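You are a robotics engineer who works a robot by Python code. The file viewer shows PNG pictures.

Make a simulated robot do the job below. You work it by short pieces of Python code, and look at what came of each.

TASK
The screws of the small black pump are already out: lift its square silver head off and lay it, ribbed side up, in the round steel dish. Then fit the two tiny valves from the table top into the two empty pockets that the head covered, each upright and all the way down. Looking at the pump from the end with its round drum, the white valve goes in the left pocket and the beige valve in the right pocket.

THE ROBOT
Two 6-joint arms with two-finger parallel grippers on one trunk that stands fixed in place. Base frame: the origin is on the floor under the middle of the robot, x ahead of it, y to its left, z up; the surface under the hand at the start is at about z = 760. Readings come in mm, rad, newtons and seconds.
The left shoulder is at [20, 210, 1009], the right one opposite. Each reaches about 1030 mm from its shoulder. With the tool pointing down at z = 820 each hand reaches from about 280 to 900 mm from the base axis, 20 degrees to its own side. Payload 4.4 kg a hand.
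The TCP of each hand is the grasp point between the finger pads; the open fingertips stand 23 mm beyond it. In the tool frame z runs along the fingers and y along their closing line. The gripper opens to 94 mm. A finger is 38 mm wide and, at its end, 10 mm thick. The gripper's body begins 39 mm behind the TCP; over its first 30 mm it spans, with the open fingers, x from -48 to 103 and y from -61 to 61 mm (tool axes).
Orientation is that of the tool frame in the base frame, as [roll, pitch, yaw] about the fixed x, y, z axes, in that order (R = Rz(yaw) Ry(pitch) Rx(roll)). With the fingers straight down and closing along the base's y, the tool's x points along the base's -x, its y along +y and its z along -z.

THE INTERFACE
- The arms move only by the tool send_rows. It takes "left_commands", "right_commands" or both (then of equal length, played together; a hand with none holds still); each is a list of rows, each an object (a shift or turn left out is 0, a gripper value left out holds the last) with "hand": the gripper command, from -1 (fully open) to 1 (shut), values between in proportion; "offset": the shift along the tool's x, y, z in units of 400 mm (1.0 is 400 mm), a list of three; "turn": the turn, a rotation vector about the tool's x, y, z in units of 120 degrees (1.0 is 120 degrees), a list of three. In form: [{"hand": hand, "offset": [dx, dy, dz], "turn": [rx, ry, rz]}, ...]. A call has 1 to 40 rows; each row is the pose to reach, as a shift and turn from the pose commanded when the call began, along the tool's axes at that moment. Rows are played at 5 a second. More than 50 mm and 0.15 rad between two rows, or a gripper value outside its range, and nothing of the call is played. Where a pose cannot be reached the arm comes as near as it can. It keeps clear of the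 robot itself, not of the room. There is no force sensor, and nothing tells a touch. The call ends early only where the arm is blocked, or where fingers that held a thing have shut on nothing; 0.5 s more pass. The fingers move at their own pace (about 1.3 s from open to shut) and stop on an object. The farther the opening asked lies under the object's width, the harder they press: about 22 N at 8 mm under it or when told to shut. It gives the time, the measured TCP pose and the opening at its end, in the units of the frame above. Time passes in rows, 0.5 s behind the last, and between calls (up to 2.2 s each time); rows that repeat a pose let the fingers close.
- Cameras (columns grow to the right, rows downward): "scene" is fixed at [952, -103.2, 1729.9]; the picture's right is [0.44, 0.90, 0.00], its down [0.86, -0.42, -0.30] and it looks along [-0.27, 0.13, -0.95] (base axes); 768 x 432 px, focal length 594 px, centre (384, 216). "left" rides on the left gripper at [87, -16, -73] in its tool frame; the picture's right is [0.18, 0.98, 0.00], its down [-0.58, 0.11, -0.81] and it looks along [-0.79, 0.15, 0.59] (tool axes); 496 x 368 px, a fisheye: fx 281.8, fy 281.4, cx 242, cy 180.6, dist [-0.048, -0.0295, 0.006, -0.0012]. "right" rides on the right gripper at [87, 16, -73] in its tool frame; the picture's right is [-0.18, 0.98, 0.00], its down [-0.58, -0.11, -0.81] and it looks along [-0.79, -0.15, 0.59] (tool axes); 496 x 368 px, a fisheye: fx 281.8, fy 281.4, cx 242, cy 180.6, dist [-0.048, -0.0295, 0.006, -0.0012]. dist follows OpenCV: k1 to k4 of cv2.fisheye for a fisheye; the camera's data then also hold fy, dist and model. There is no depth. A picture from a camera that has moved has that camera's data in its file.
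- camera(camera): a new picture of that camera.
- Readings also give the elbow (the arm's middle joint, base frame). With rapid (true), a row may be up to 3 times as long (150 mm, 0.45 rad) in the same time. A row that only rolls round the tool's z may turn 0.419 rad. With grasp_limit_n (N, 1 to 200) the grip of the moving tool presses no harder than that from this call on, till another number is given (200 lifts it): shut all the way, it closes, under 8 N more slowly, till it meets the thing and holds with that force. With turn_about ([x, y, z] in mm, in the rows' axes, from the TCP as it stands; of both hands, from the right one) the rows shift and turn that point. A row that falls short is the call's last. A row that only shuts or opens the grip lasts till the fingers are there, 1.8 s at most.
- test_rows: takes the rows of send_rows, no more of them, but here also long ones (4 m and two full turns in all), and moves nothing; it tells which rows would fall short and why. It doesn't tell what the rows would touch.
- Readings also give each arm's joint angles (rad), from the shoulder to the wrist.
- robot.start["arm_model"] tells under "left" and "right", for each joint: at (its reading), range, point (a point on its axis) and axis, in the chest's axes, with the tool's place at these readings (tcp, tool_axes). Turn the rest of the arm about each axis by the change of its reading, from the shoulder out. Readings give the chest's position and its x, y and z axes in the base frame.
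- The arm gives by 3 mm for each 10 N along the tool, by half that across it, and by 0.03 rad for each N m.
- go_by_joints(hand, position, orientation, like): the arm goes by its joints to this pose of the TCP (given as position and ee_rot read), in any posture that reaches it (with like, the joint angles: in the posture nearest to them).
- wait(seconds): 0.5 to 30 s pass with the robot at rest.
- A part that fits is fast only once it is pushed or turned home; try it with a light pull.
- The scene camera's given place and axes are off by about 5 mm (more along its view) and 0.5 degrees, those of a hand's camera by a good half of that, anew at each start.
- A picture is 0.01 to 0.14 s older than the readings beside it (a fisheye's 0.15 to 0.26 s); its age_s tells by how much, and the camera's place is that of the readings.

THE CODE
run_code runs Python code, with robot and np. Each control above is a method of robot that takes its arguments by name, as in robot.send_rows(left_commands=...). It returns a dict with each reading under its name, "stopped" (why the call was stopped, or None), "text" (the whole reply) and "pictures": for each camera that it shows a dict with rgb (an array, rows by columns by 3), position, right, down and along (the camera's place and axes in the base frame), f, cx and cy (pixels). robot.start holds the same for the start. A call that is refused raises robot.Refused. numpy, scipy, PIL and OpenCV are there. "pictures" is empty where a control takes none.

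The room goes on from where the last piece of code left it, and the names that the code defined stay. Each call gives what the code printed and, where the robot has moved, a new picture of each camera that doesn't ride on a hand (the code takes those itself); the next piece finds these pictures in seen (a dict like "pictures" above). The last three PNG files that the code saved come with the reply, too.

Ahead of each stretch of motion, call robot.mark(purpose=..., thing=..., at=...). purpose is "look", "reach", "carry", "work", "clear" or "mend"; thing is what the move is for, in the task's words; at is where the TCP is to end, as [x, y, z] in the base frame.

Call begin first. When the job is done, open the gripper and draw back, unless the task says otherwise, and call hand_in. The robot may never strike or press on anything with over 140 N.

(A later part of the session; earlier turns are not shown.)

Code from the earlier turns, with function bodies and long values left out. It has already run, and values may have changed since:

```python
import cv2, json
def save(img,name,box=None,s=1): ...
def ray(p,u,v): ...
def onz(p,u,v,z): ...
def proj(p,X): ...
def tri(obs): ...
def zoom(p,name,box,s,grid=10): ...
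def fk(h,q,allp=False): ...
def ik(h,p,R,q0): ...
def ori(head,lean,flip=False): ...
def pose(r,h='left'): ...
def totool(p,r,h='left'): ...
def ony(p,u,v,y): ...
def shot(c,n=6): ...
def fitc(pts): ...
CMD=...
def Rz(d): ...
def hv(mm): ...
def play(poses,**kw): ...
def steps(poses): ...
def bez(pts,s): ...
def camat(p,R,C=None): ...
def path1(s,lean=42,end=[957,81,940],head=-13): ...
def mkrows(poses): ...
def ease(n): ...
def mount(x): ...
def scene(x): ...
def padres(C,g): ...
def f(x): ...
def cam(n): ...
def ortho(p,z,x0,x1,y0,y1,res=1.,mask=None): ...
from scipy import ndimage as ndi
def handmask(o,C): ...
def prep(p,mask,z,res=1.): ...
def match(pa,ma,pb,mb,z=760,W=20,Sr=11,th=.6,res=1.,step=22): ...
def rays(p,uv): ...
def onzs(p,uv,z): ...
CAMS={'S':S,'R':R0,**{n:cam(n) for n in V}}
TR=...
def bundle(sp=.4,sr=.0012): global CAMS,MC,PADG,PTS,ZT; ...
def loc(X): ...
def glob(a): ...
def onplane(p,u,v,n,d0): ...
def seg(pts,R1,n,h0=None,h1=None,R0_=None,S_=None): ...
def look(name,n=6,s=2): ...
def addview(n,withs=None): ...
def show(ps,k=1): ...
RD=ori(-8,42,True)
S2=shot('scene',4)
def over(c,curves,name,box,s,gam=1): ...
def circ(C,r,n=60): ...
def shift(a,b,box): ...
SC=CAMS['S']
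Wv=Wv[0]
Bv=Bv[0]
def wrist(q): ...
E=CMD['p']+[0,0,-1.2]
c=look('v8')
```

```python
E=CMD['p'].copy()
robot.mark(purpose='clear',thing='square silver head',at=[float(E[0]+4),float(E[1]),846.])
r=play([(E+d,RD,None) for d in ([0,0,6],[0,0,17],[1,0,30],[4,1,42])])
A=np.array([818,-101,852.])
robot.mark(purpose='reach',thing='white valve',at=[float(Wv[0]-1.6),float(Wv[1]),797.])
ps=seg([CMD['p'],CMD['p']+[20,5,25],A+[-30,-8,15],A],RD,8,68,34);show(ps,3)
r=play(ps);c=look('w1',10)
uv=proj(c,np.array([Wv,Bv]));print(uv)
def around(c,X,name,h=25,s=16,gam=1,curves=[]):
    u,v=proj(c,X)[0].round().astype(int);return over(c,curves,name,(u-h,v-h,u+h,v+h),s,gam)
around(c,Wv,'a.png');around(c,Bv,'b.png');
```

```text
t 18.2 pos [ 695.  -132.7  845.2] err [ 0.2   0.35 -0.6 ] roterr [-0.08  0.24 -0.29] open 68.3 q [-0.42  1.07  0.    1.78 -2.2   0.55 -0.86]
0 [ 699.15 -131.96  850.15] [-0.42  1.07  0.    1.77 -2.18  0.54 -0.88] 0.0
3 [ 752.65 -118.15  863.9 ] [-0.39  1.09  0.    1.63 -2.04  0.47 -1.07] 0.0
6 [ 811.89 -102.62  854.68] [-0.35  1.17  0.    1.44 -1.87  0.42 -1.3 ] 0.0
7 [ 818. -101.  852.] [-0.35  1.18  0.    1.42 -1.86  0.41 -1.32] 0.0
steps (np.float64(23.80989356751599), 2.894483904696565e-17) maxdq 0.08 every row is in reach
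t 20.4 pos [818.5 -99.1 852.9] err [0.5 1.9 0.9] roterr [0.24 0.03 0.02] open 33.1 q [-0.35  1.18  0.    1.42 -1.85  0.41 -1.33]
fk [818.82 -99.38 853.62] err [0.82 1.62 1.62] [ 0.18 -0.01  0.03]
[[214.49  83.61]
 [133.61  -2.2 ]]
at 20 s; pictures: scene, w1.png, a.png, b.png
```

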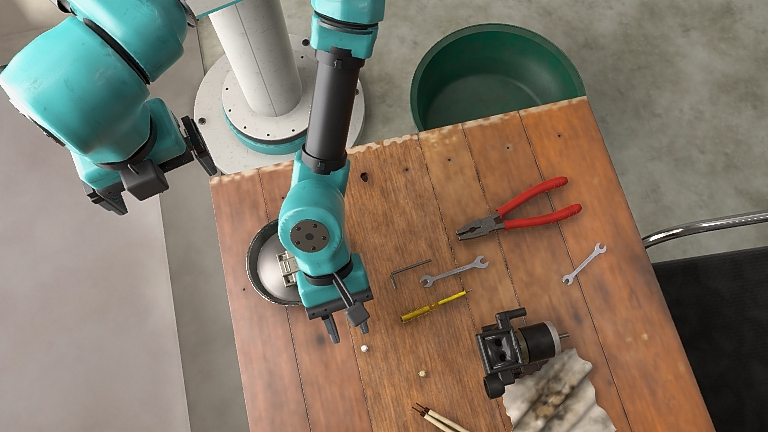

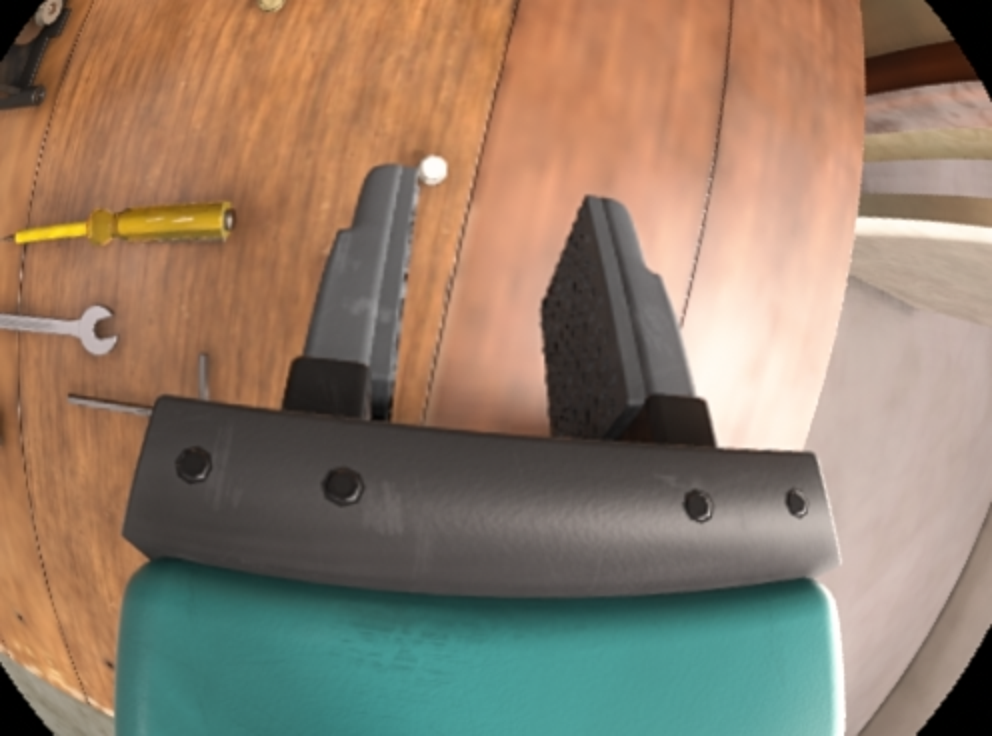

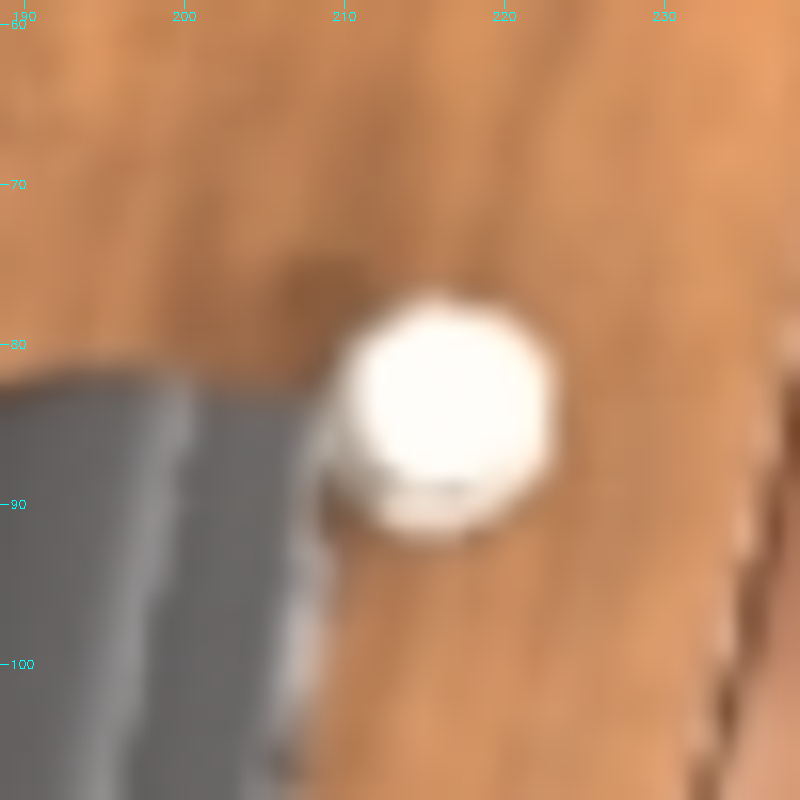

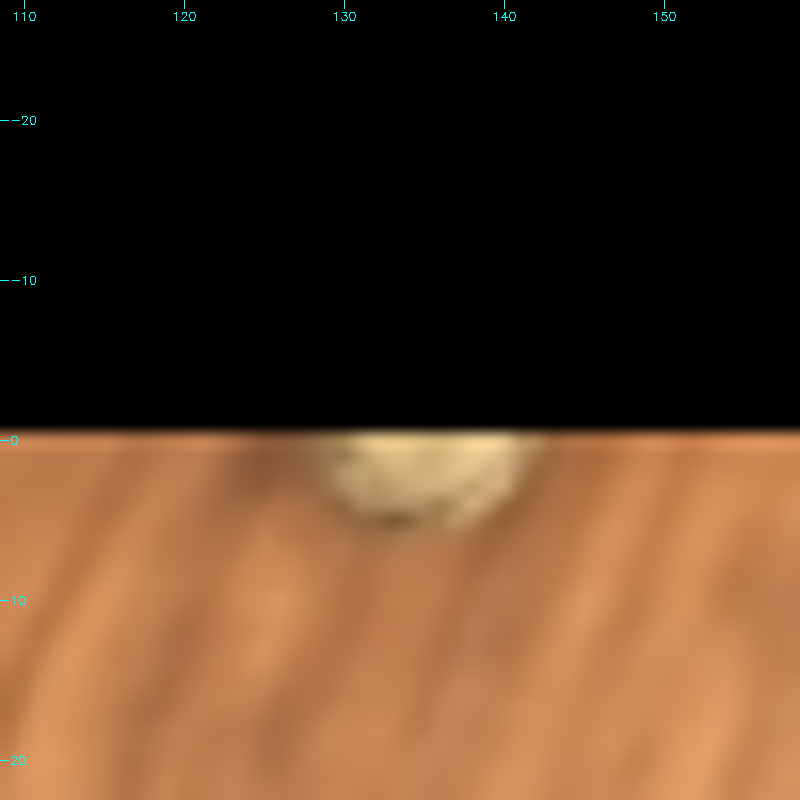

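```python
addview('w1')
tiles=[around(CAMS[n],X,None,12,14) for n,X in (('v1',Wv),('v4',Wv),('v5',Wv),('v0',Wv),('v1',Bv),('v0',Bv))]
save(np.vstack([np.hstack(tiles[:3]),np.hstack(tiles[3:])]),'a.png')
print(onz(c,216.7,83.3,772),onz(c,215.7,85.3,762))
A=np.array([Wv[0]-2,Wv[1]-.3,815.])
ps=seg([CMD['p'],A+[-10,-2,22],A],RD,6,34,26);print(steps(ps))
r=play(ps);c=look('w2',10)
print(proj(c,np.array([Wv,Bv])))
save(np.hstack([around(c,Wv,None,18,15),around(c,Bv,None,18,15)]),'b.png')
```

```text
[860.39 -92.07 772.  ] [860.25 -91.75 762.  ]
(np.float64(13.414825010505817), 0.0)
t 22.2 pos [861.7 -89.4 815.4] err [2.63 1.68 0.4 ] roterr [0.12 0.04 0.02] open 24.7 q [-0.31  1.3   0.    1.23 -1.73  0.38 -1.5 ]
fk [861.22 -89.89 814.38] err [ 2.15  1.19 -0.62] [ 0.03  0.04 -0.05]
[[233.22 148.01]
 [126.01  28.26]]
at 22 s; pictures: scene, a.png, w2.png, b.png
```

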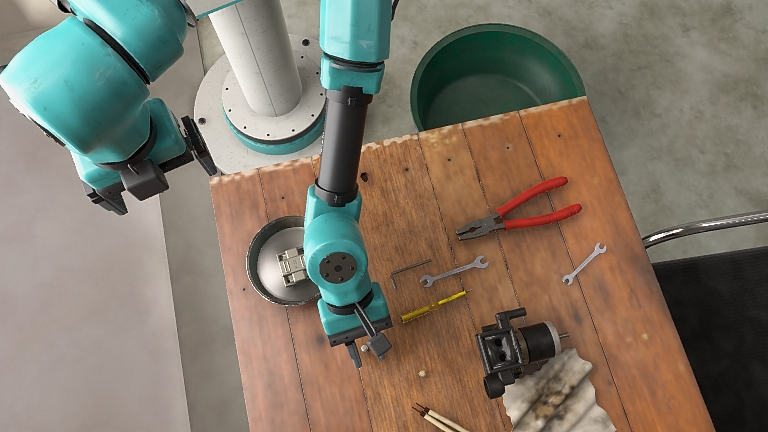

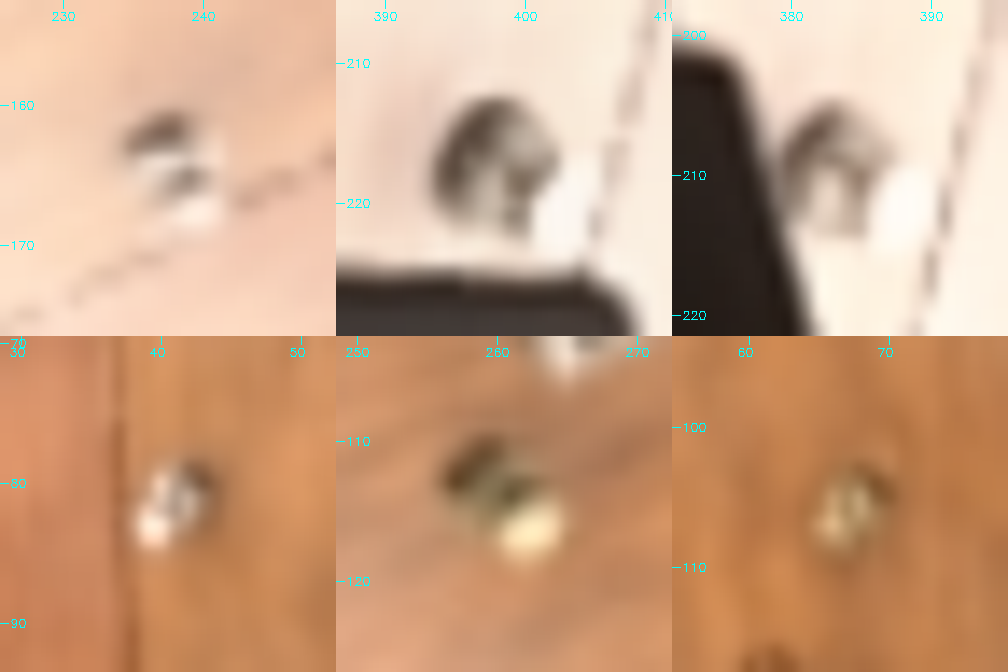

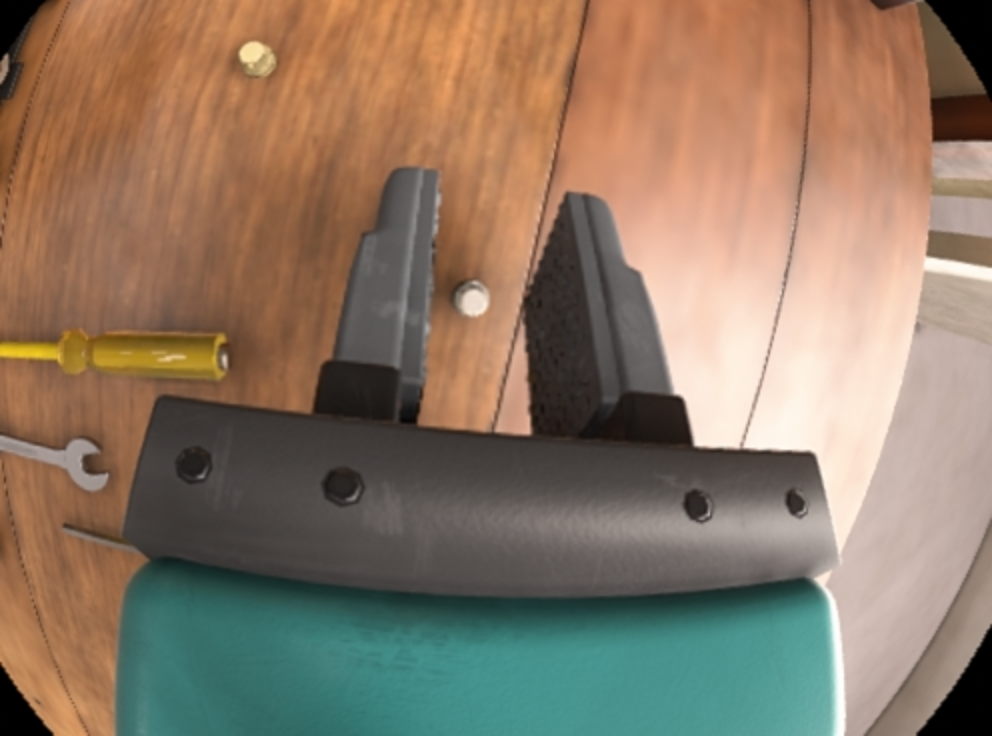

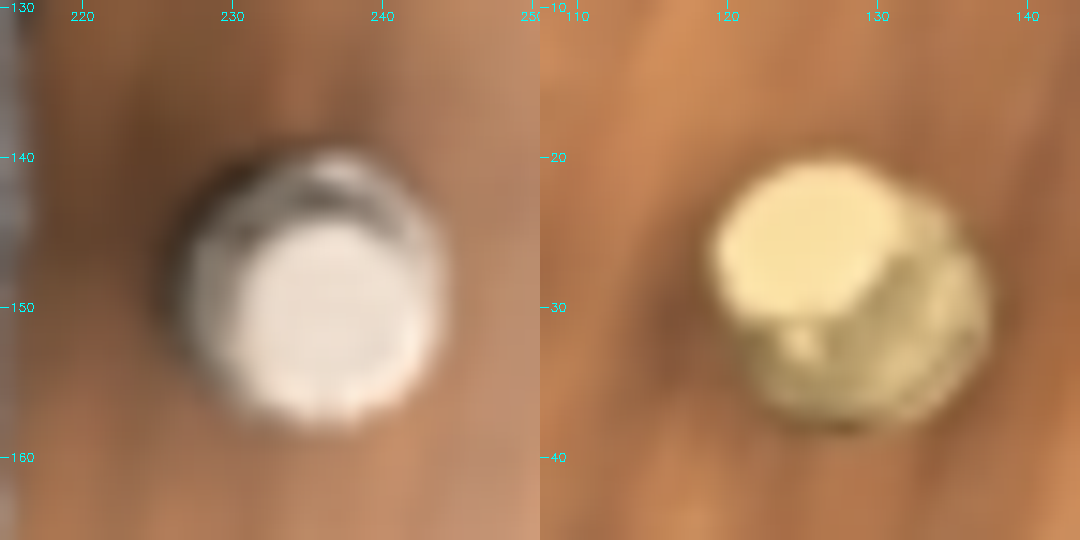

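```python
addview('w2');addview('v4',['S','R','v1','v2','w1','w2']);addview('v5',['S','R','v1','v4','w1','w2'])
TR['wcap']={'w2':(236.8,150.9),'w1':(216.7,83.3),'v1':(239.2,167),'v4':(403,221),'v5':(387.6,212.3),'v0':(39.3,83)}
TR['bcap']={'w2':(125.2,25.5),'v1':(262,116)}
bundle()
def valve(X,z0=None):
    z0=ZT if z0 is None else z0
    return [(circ([X[0],X[1],z0],5,30),(255,0,0)),(circ([X[0],X[1],z0+6],5,30),(0,255,0)),(circ(X,3.5,30),(0,0,255))]
tiles=[around(CAMS[n],PTS[k]-[0,0,6],None,13,14,1,valve(PTS[k])) for n,k in (('v1','wcap'),('v4','wcap'),('w1','wcap'),('w2','wcap'),('v1','bcap'),('w2','bcap'))]
save(np.vstack([np.hstack(tiles[:3]),np.hstack(tiles[3:])]),'a.png')
zoom(CAMS['w2'],'b.png',(180,70,330,225),7);
```

```text
S R 131 [-0.01 -0.01] [0.24 0.3 ]
S v1 41 [0.02 0.03] [0.21 0.41]
S v2 28 [0.03 0.08] [0.26 0.27]
S v0 150 [0.06 0.02] [0.28 0.3 ]
R v1 33 [-0.08 -0.01] [0.32 0.51]
R v2 53 [-0.08  0.08] [0.3  0.34]
R v0 154 [0.03 0.01] [0.35 0.33]
v1 v2 20 [ 0.13 -0.01] [0.31 0.29]
v1 v0 46 [0.03 0.  ] [0.24 0.34]
v2 v0 58 [0.04 0.04] [0.25 0.28]
S v3 17 [0.05 0.09] [0.44 0.55]
R v3 31 [-0.11 -0.  ] [0.23 0.27]
v1 v3 21 [0.03 0.04] [0.28 0.33]
v2 v3 34 [ 0.01 -0.  ] [0.28 0.21]
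v0 v3 34 [-0.11  0.05] [0.29 0.39]
S w1 29 [-0.02  0.01] [0.27 0.16]
R w1 16 [ 0.11 -0.05] [0.29 0.44]
v1 w1 15 [-0.02 -0.07] [0.2  0.36]
v0 w1 17 [-0.01  0.08] [0.25 0.37]
S w2 18 [-0.03  0.04] [0.13 0.24]
R w2 10 [ 0.31 -0.09] [0.33 0.25]
v1 w2 15 [-0.14  0.01] [0.27 0.11]
v0 w2 10 [ 0.17 -0.09] [0.35 0.34]
w1 w2 11 [ 0.01 -0.03] [0.16 0.15]
S v4 19 [-0.22 -0.01] [0.32 0.34]
R v4 35 [-0.01  0.07] [0.23 0.27]
v1 v4 21 [0.1  0.03] [0.34 0.3 ]
v2 v4 36 [ 0.03 -0.  ] [0.16 0.17]
S v5 36 [-0.03  0.  ] [0.23 0.36]
R v5 50 [-0.16  0.04] [0.3  0.35]
v1 v5 20 [-0.06  0.07] [0.37 0.31]
v4 v5 44 [-0.03  0.01] [0.15 0.13]
h1 [941.88 108.01 856.8 ] [-0.36  0.2  -0.05  0.25  0.03 -0.19 -0.25  0.08]
h2 [933.44  70.78 856.82] [-0.23 -0.07  0.18 -0.08  0.3  -0.19 -0.28  0.17]
h3 [983.46  98.39 857.68] [ 0.06 -0.05  0.15 -0.25  0.22  0.09 -0.05  0.03]
h4 [975.29  61.71 858.07] [ 0.5  -0.15  0.02 -0.66  0.32 -0.09  0.16  0.23]
wcap [860.28 -91.68 771.47] [ 0.19 -0.03 -0.3   0.33  0.62  0.46 -0.26 -0.48 -0.03  0.16  0.2   0.03]
bcap [936.89 -26.73 770.69] [ 0.    0.21  0.49 -0.16]
mount [-3.29 -0.98  0.34] [0.37 0.15 0.68] [-0.27 -0.14 -0.5 ] pad [ 18.44  23.14 -28.6    1.24] scene [-0.52  0.69  0.88] [ 0.27  0.28 -0.12] zt 759.9189069931768 0.715064698303219
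v1 [0.17 0.24 0.33] [-0.11  0.03  0.07]
v2 [-0.28 -1.41 -0.91] [-0.15  0.07  0.14]
v0 [-0.1   0.3  -0.13] [ 0.1  -0.04 -0.04]
v3 [0.29 0.67 1.51] [ 0.06 -0.08 -0.07]
w1 [ 0.12  0.13 -0.43] [ 0.04  0.02 -0.01]
w2 [ 0.11  0.47 -0.21] [ 0.07 -0.03 -0.02]
v4 [-0.21 -0.3   0.02] [ 0.01 -0.03 -0.02]
v5 [-0.11 -0.23 -0.14] [ 0.04 -0.07  0.04]
at 22 s; pictures: a.png, b.png
```

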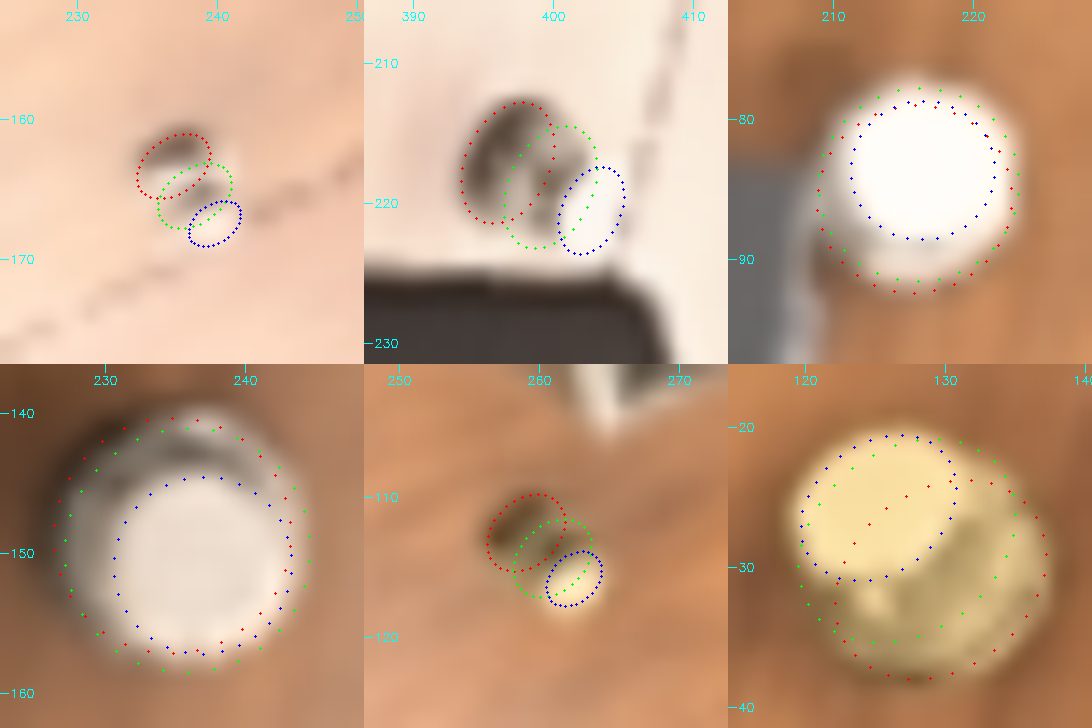

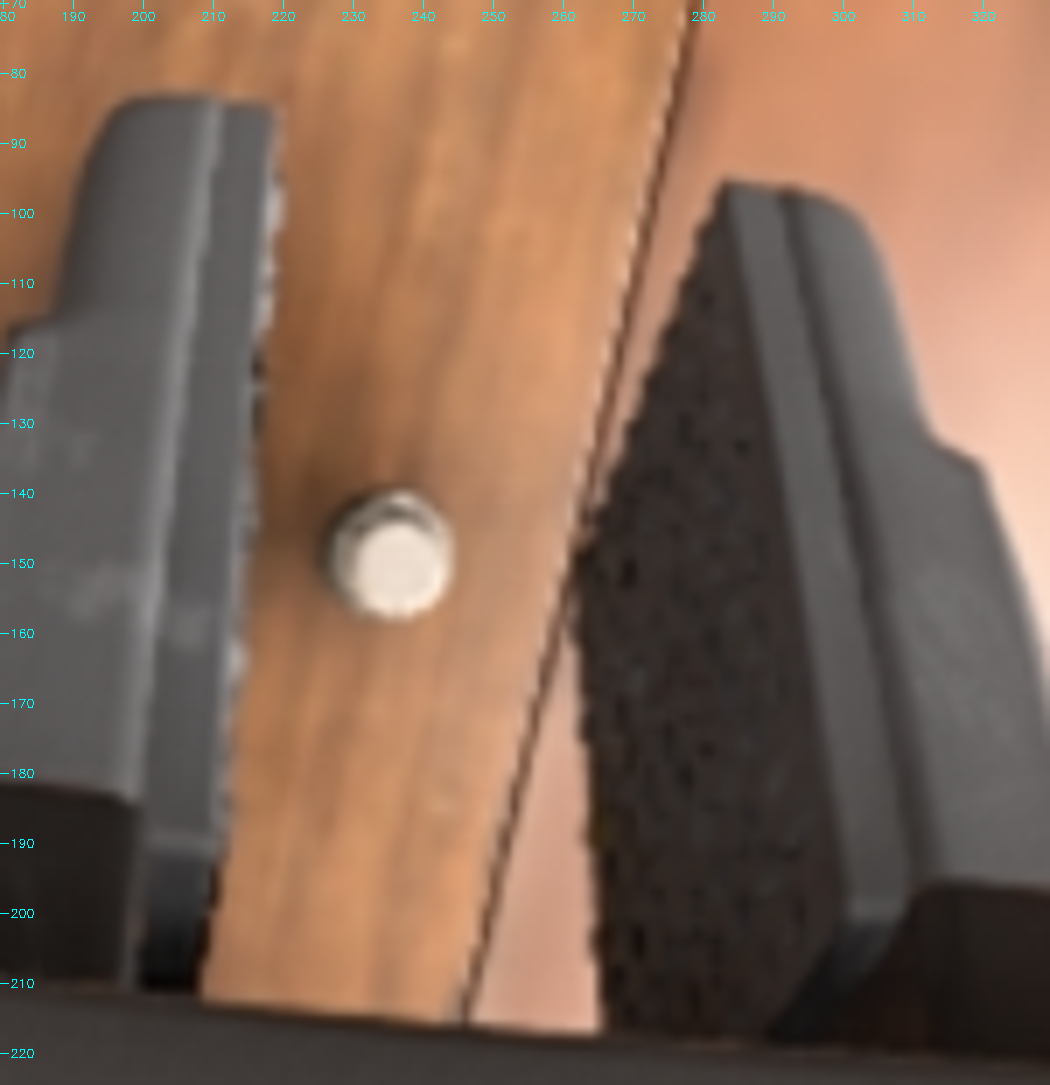

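```python
CORN=np.array([-18.7,0,23.05])
def tcp_for(X,R=None):
    return np.array(X,float)-(RD if R is None else R)@CORN
W=PTS['wcap'];T=tcp_for([W[0],W[1],ZT+6.0]);print(T)
robot.mark(purpose='reach',thing='white valve',at=list(map(float,T)))
ps=seg([CMD['p'],T+[0,0,10],T],RD,5,26,20,S_=[.2,.5,.78,.94,1])
r=play(ps);c=look('w3',10)
p,R=c['tool'];print('corner',p+R@CORN,'cap px',proj(c,W))
over(c,valve(W)+[([p+R@(CORN+[0,y,0]) for y in np.linspace(-10,10,11)],(255,255,0))],'a.png',(200,110,280,190),12);
```

```text
[858.77 -91.47 795.56]
t 23.5 pos [858.6 -90.2 794.7] err [-0.17  1.27 -0.86] roterr [0.12 0.04 0.02] open 22.0 q [-0.3   1.33  0.    1.23 -1.8   0.37 -1.43]
fk [858.31 -90.57 794.69] err [-0.46  0.9  -0.87] [ 0.13 -0.   -0.03]
corner [859.82 -90.71 765.04] cap px [[239.11 149.06]]
at 24 s; pictures: scene, w3.png, a.png
```

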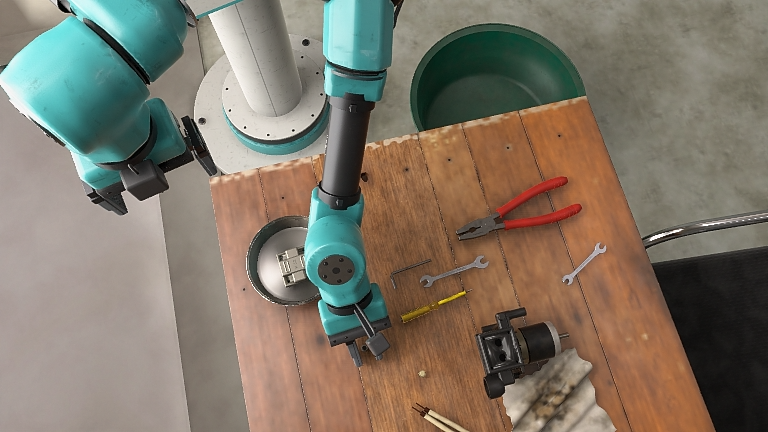

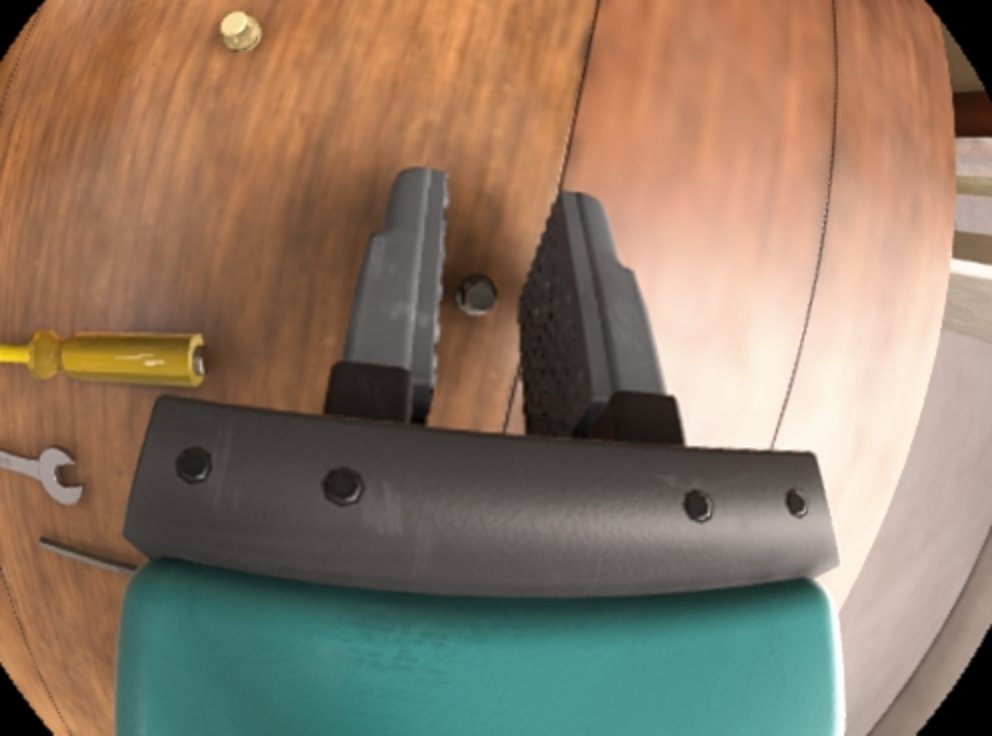

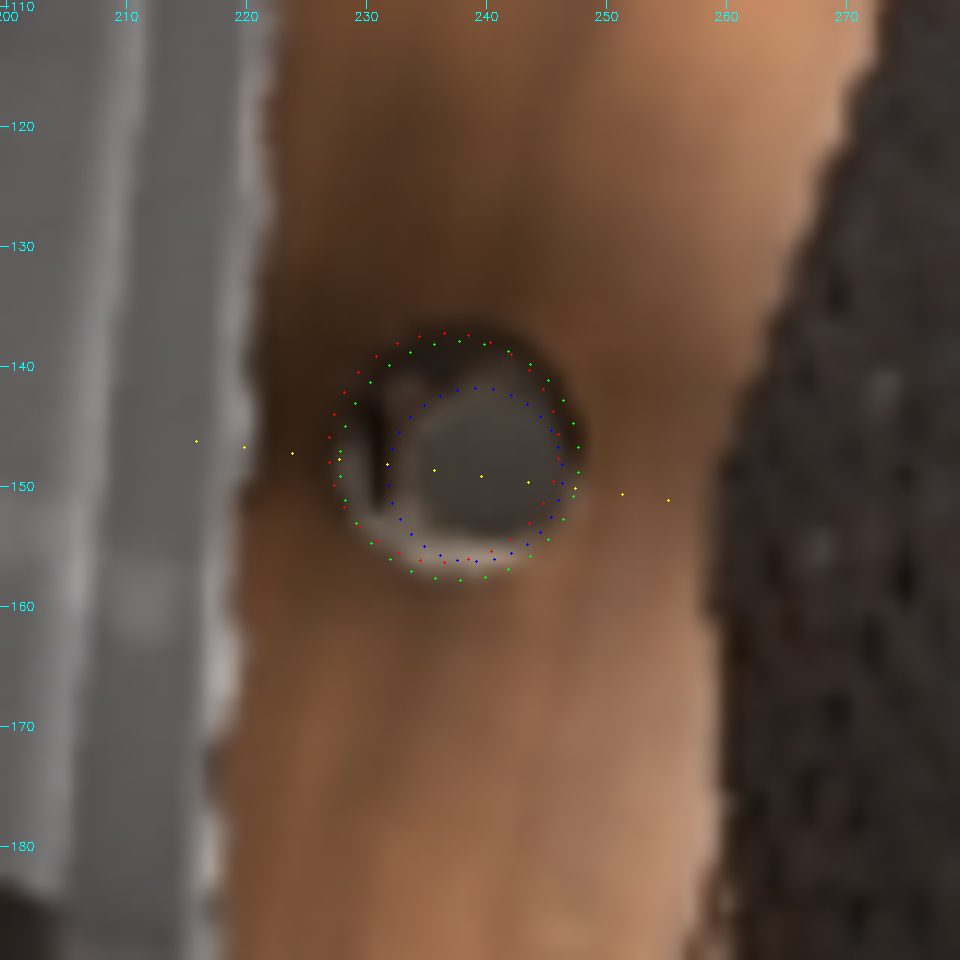

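```python
c=look('w3',24)
addview('w3',['S','w1','w2','v1','R'])
B=PTS['bcap']
a=around(c,B-[0,0,6],None,15,18)
b=around(c,B-[0,0,6],None,15,18,1,[(circ([B[0],B[1],ZT],5,30),(255,0,0)),(circ([B[0],B[1],ZT+4],5,30),(0,255,0)),(circ([B[0],B[1],ZT+4],3.5,30),(0,255,255)),(circ(B,3.5,30),(0,0,255))])
save(np.hstack([a,b]),'a.png')
```

```text
fk [858.31 -90.57 794.69] err [-0.46  0.9  -0.87] [ 0.13 -0.   -0.03]
at 24 s; pictures: w3.png, a.png
```

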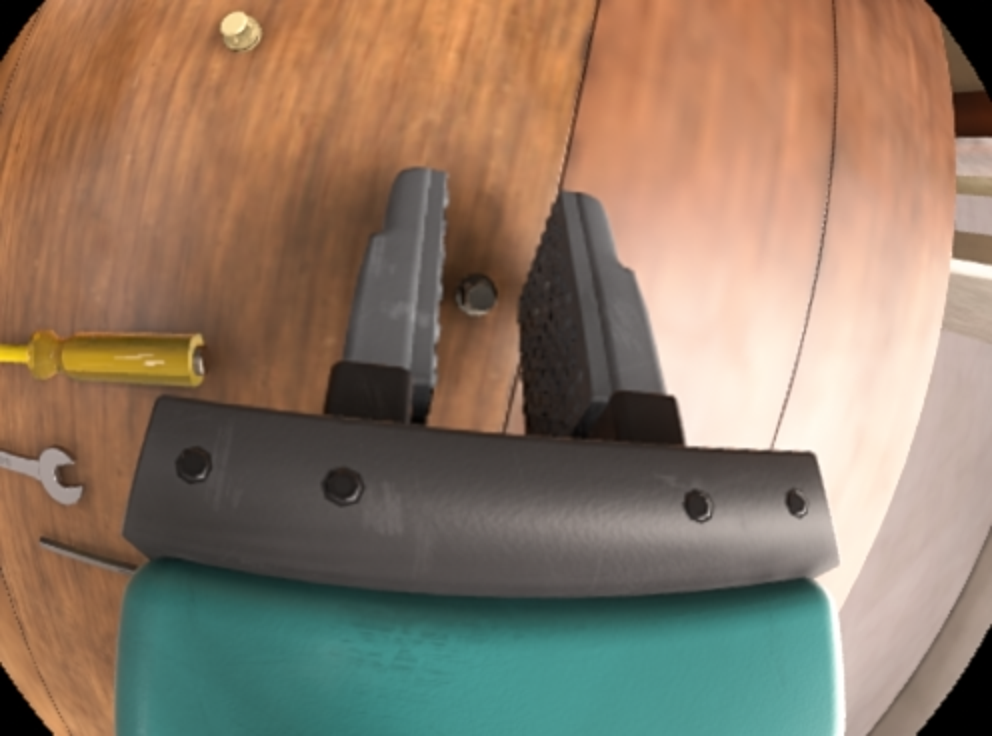

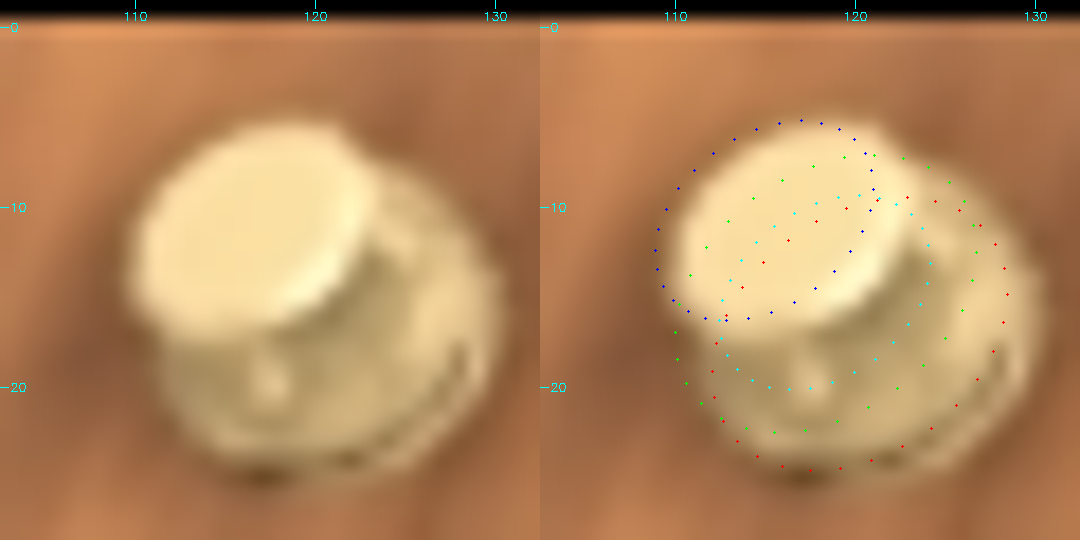

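```python
TR['wcap']['w3']=(239.6,148.8);TR['bcap']['w3']=(116.4,11.3)
r=play([(CMD['p'],RD,1.0)],grasp_limit_n=14);c=look('w4',16)
p,R=c['tool'];print('corner',p+R@CORN)
over(c,valve(W),'a.png',(200,110,280,190),12,.5);
```

```text
t 24.5 pos [858.6 -90.2 794.8] err [-0.17  1.27 -0.76] roterr [0.12 0.04 0.02] open 7.8 q [-0.3   1.33  0.    1.23 -1.8   0.37 -1.43]
fk [858.31 -90.57 794.69] err [-0.46  0.9  -0.87] [ 0.13 -0.   -0.03]
corner [859.82 -90.71 765.04]
at 25 s; pictures: scene, w4.png, a.png
```

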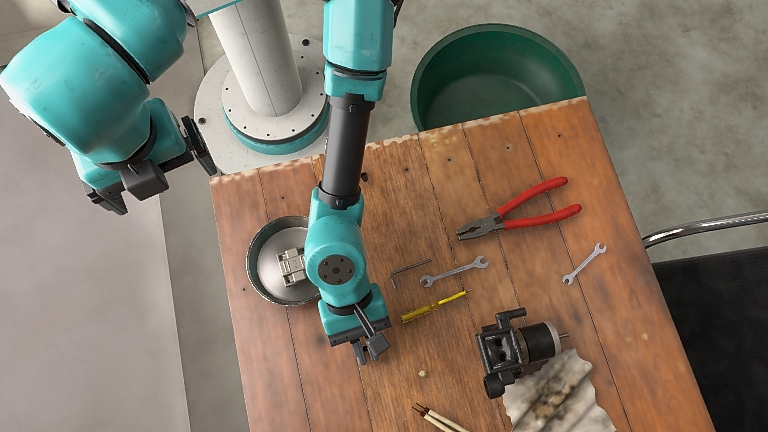

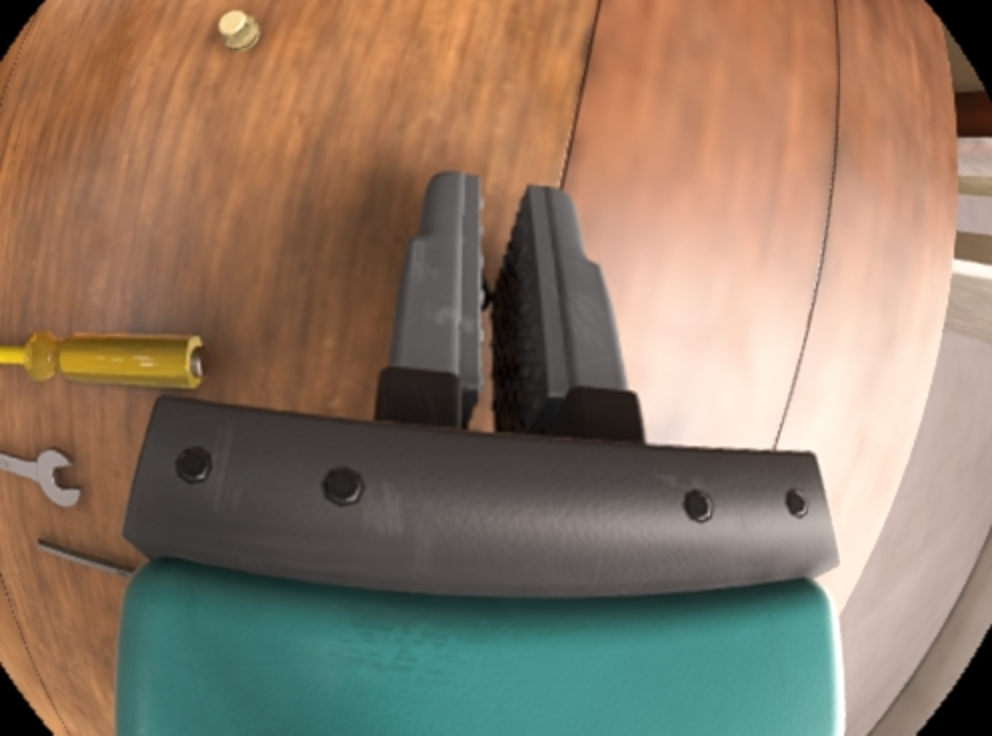

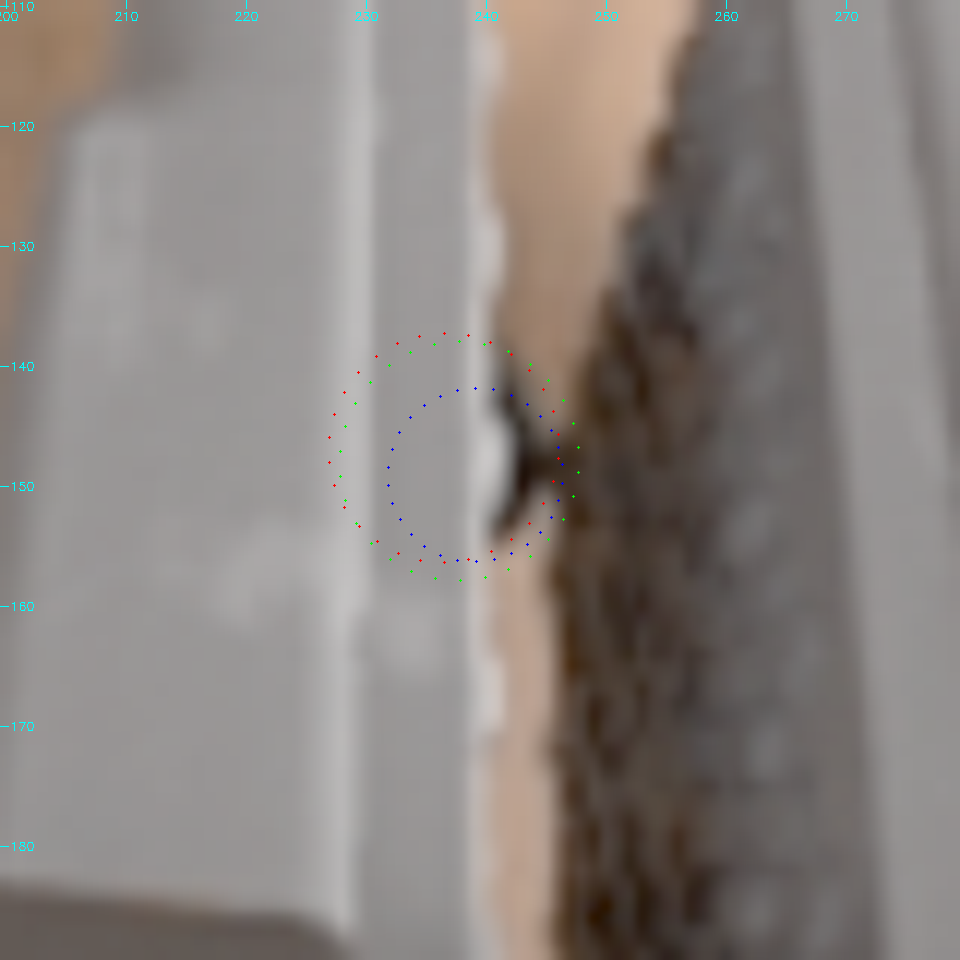

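```python
PF=onz(CAMS['S'],502,357,847);PN=onz(CAMS['S'],497.8,342.2,847);print(PF,PN)
E=CMD['p'].copy()
A=tcp_for(PF+[0,0,22])+RD[:,1]*33+[-6,0,0];print(A)
robot.mark(purpose='carry',thing='white valve',at=list(map(float,tcp_for(PF+[0,0,1]))))
ps=seg([E,E+[0,0,60],E+[10,15,115],A+[-35,-50,15],A],RD,13,S_=[.015,.06,.13,.22,.32,.42,.52,.62,.72,.81,.89,.95,.985,1,1]);show(ps,1)
r=play(ps);c=look('p1',20)
over(c,[(circ(PF,5.5),(255,0,0)),(circ(PN,5.5),(255,0,0))],'a.png',(110,75,260,215),7,.5);
```

```text
[969.16  82.11 847.  ] [948.05  87.11 847.  ]
[957.06  49.64 898.64]
0 [858.78 -91.45 799.15] [-0.3   1.32  0.    1.23 -1.78  0.37 -1.44] 0.0
1 [859.01 -91.11 809.81] [-0.31  1.31  0.    1.24 -1.75  0.38 -1.47] 0.0
2 [860.05 -89.58 825.86] [-0.32  1.28  0.    1.24 -1.71  0.38 -1.51] 0.0
3 [862.87 -85.46 845.1 ] [-0.33  1.26  0.    1.24 -1.64  0.38 -1.58] 0.0
4 [868.28 -77.61 863.99] [-0.33  1.23  0.    1.23 -1.55  0.38 -1.67] 0.0
5 [876.27 -66.08 879.68] [-0.33  1.22  0.    1.21 -1.46  0.38 -1.76] 0.0
6 [886.78 -50.95 891.77] [-0.32  1.21  0.    1.18 -1.36  0.39 -1.88] 0.0
7 [899.55 -32.62 900.03] [-0.31  1.21  0.    1.13 -1.25  0.39 -2.01] 0.0
8 [914.08 -11.8  904.46] [-0.29  1.23  0.    1.06 -1.13  0.4  -2.16] 0.0
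9 [928.06   8.2  905.3 ] [-0.27  1.25  0.    0.98 -1.    0.42 -2.3 ] 0.0
10 [940.64  26.19 903.76] [-0.26  1.28  0.    0.89 -0.89  0.44 -2.44] 0.0
11 [949.81  39.29 901.35] [-0.24  1.3   0.    0.82 -0.81  0.46 -2.54] 0.0
12 [954.93  46.61 899.52] [-0.24  1.32  0.    0.77 -0.76  0.48 -2.59] 0.0
13 [957.06  49.64 898.64] [-0.23  1.33  0.    0.75 -0.74  0.49 -2.62] 0.0
14 [957.06  49.64 898.64] [-0.23  1.33  0.    0.75 -0.74  0.49 -2.62] 0.0
steps (np.float64(25.767477222866326), 2.894483904696565e-17) maxdq 0.15 every row is in reach
t 27.7 pos [958.6  48.2 898.8] err [ 1.54 -1.44  0.16] roterr [ 0.03  0.06 -0.06] open 7.7 q [-0.24  1.33  0.    0.74 -0.73  0.5  -2.63]
fk [957.26  48.61 898.7 ] err [ 0.2  -1.03  0.06] [ 0.01  0.14 -0.01]
at 28 s; pictures: scene, p1.png, a.png
```

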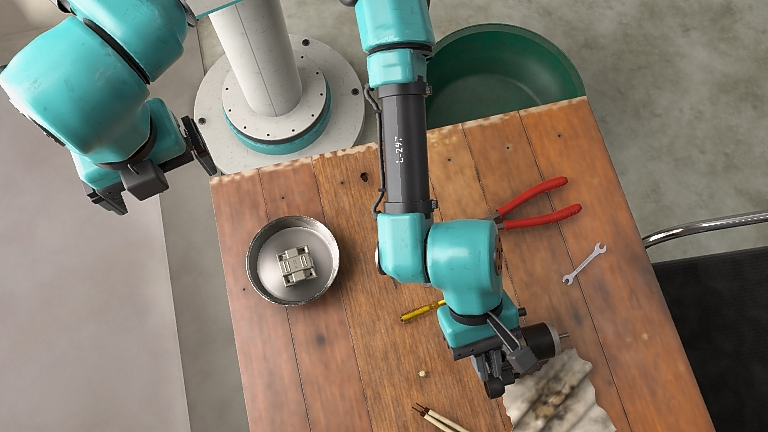

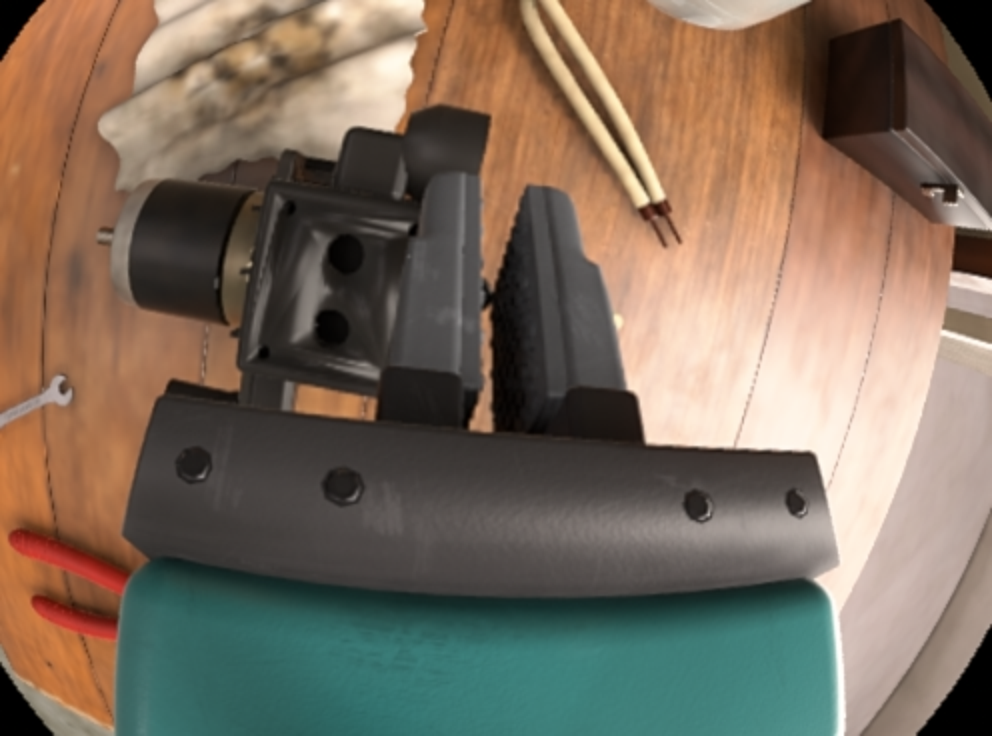

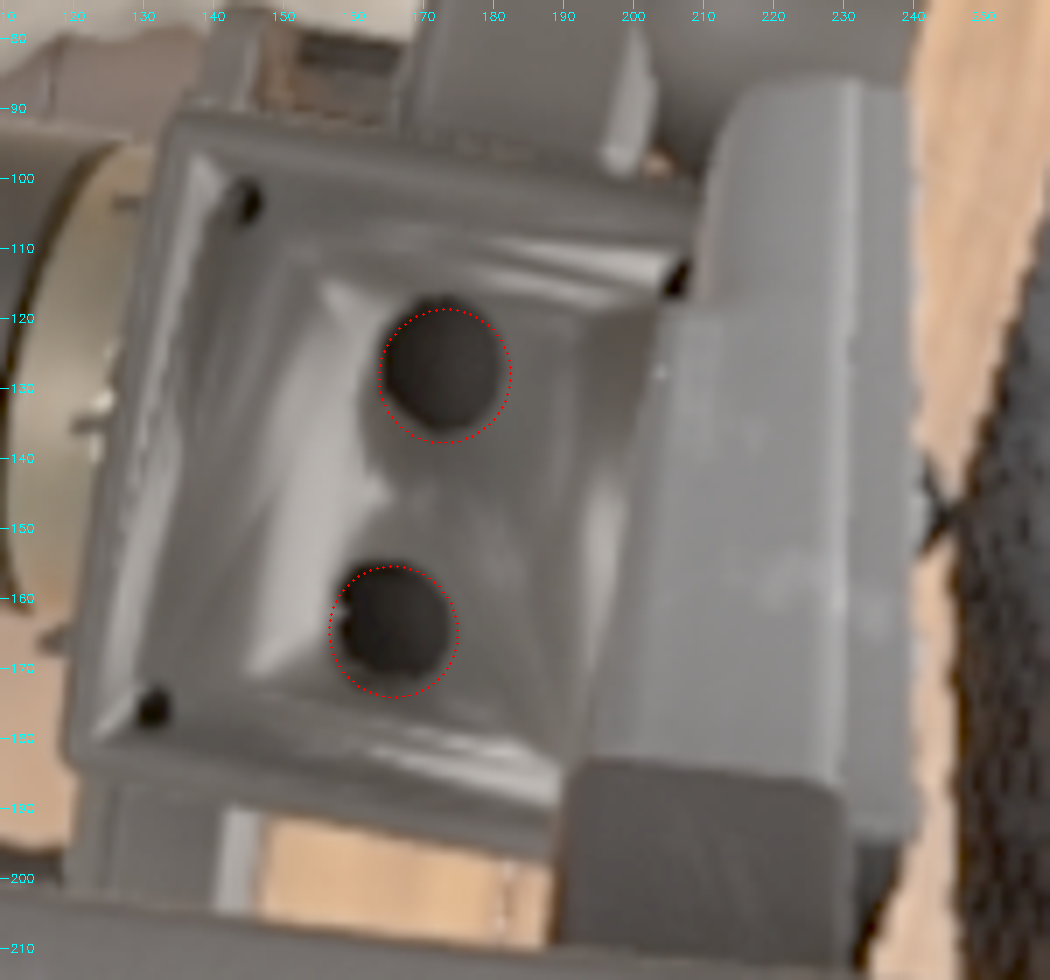

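```python
def fshot(cn,n):
    return np.mean([robot.camera(camera=cn)['pictures'][cn]['rgb'].astype(np.float32) for i in range(n)],0)
F1=fshot('left',30)
def enh(F,box,s,lo,hi):
    g=F[box[1]:box[3],box[0]:box[2]];g=cv2.resize(g,None,fx=s,fy=s,interpolation=cv2.INTER_CUBIC)
    return np.clip((g-lo)/(hi-lo)*255,0,255).astype(np.uint8)
print(F1[127,160:186].mean(1).round())
save(enh(F1,(145,108,195,180),14,0,45),'a.png')
def edgefit(F,c,X,r0=5.3,n=48,th=.5,span=2.2):
    g=F.mean(2);pts=[]
    for a in np.linspace(0,2*np.pi,n,endpoint=False):
        rr_=np.linspace(r0-span,r0+span,45);Q=X+np.outer(rr_,[np.cos(a),np.sin(a),0]);uv=proj(c,Q)
        v=ndi.map_coordinates(g,[uv[:,1],uv[:,0]],order=3);d=np.gradient(v);i=d[3:-3].argmax()+3
        pts.append(Q[i])
    return np.array(pts)
for X in (PF,PN):
    pts=edgefit(F1,CAMS['p1'],X+[.7,0,0]);cc=fitc(pts);print(cc,proj(CAMS['p1'],np.r_[cc[0],847]))
    pts=edgefit(S2['rgb'].astype(float),CAMS['S'],X,span=3);cc=fitc(pts);print('  S',cc,proj(CAMS['S'],np.r_[cc[0],847]))
```

```text
[108.  89.  66.  40.  15.   2.   3.   4.   4.   5.   6.   6.   8.   9.
  11.  13.  13.  14.  14.  13.  13.  21.  32.  40.  39.  38.]
(array([970.21,  82.6 ]), np.float64(5.68), np.float64(0.47)) [[172.06 126.43]]
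  S (array([969.52,  82.93]), np.float64(5.79), np.float64(1.1)) [[502.61 356.98]]
(array([948.58,  87.62]), np.float64(5.56), np.float64(0.39)) [[164.72 163.9 ]]
  S (array([947.68,  87.57]), np.float64(5.97), np.float64(0.89)) [[497.95 341.84]]
at 28 s; pictures: a.png
```

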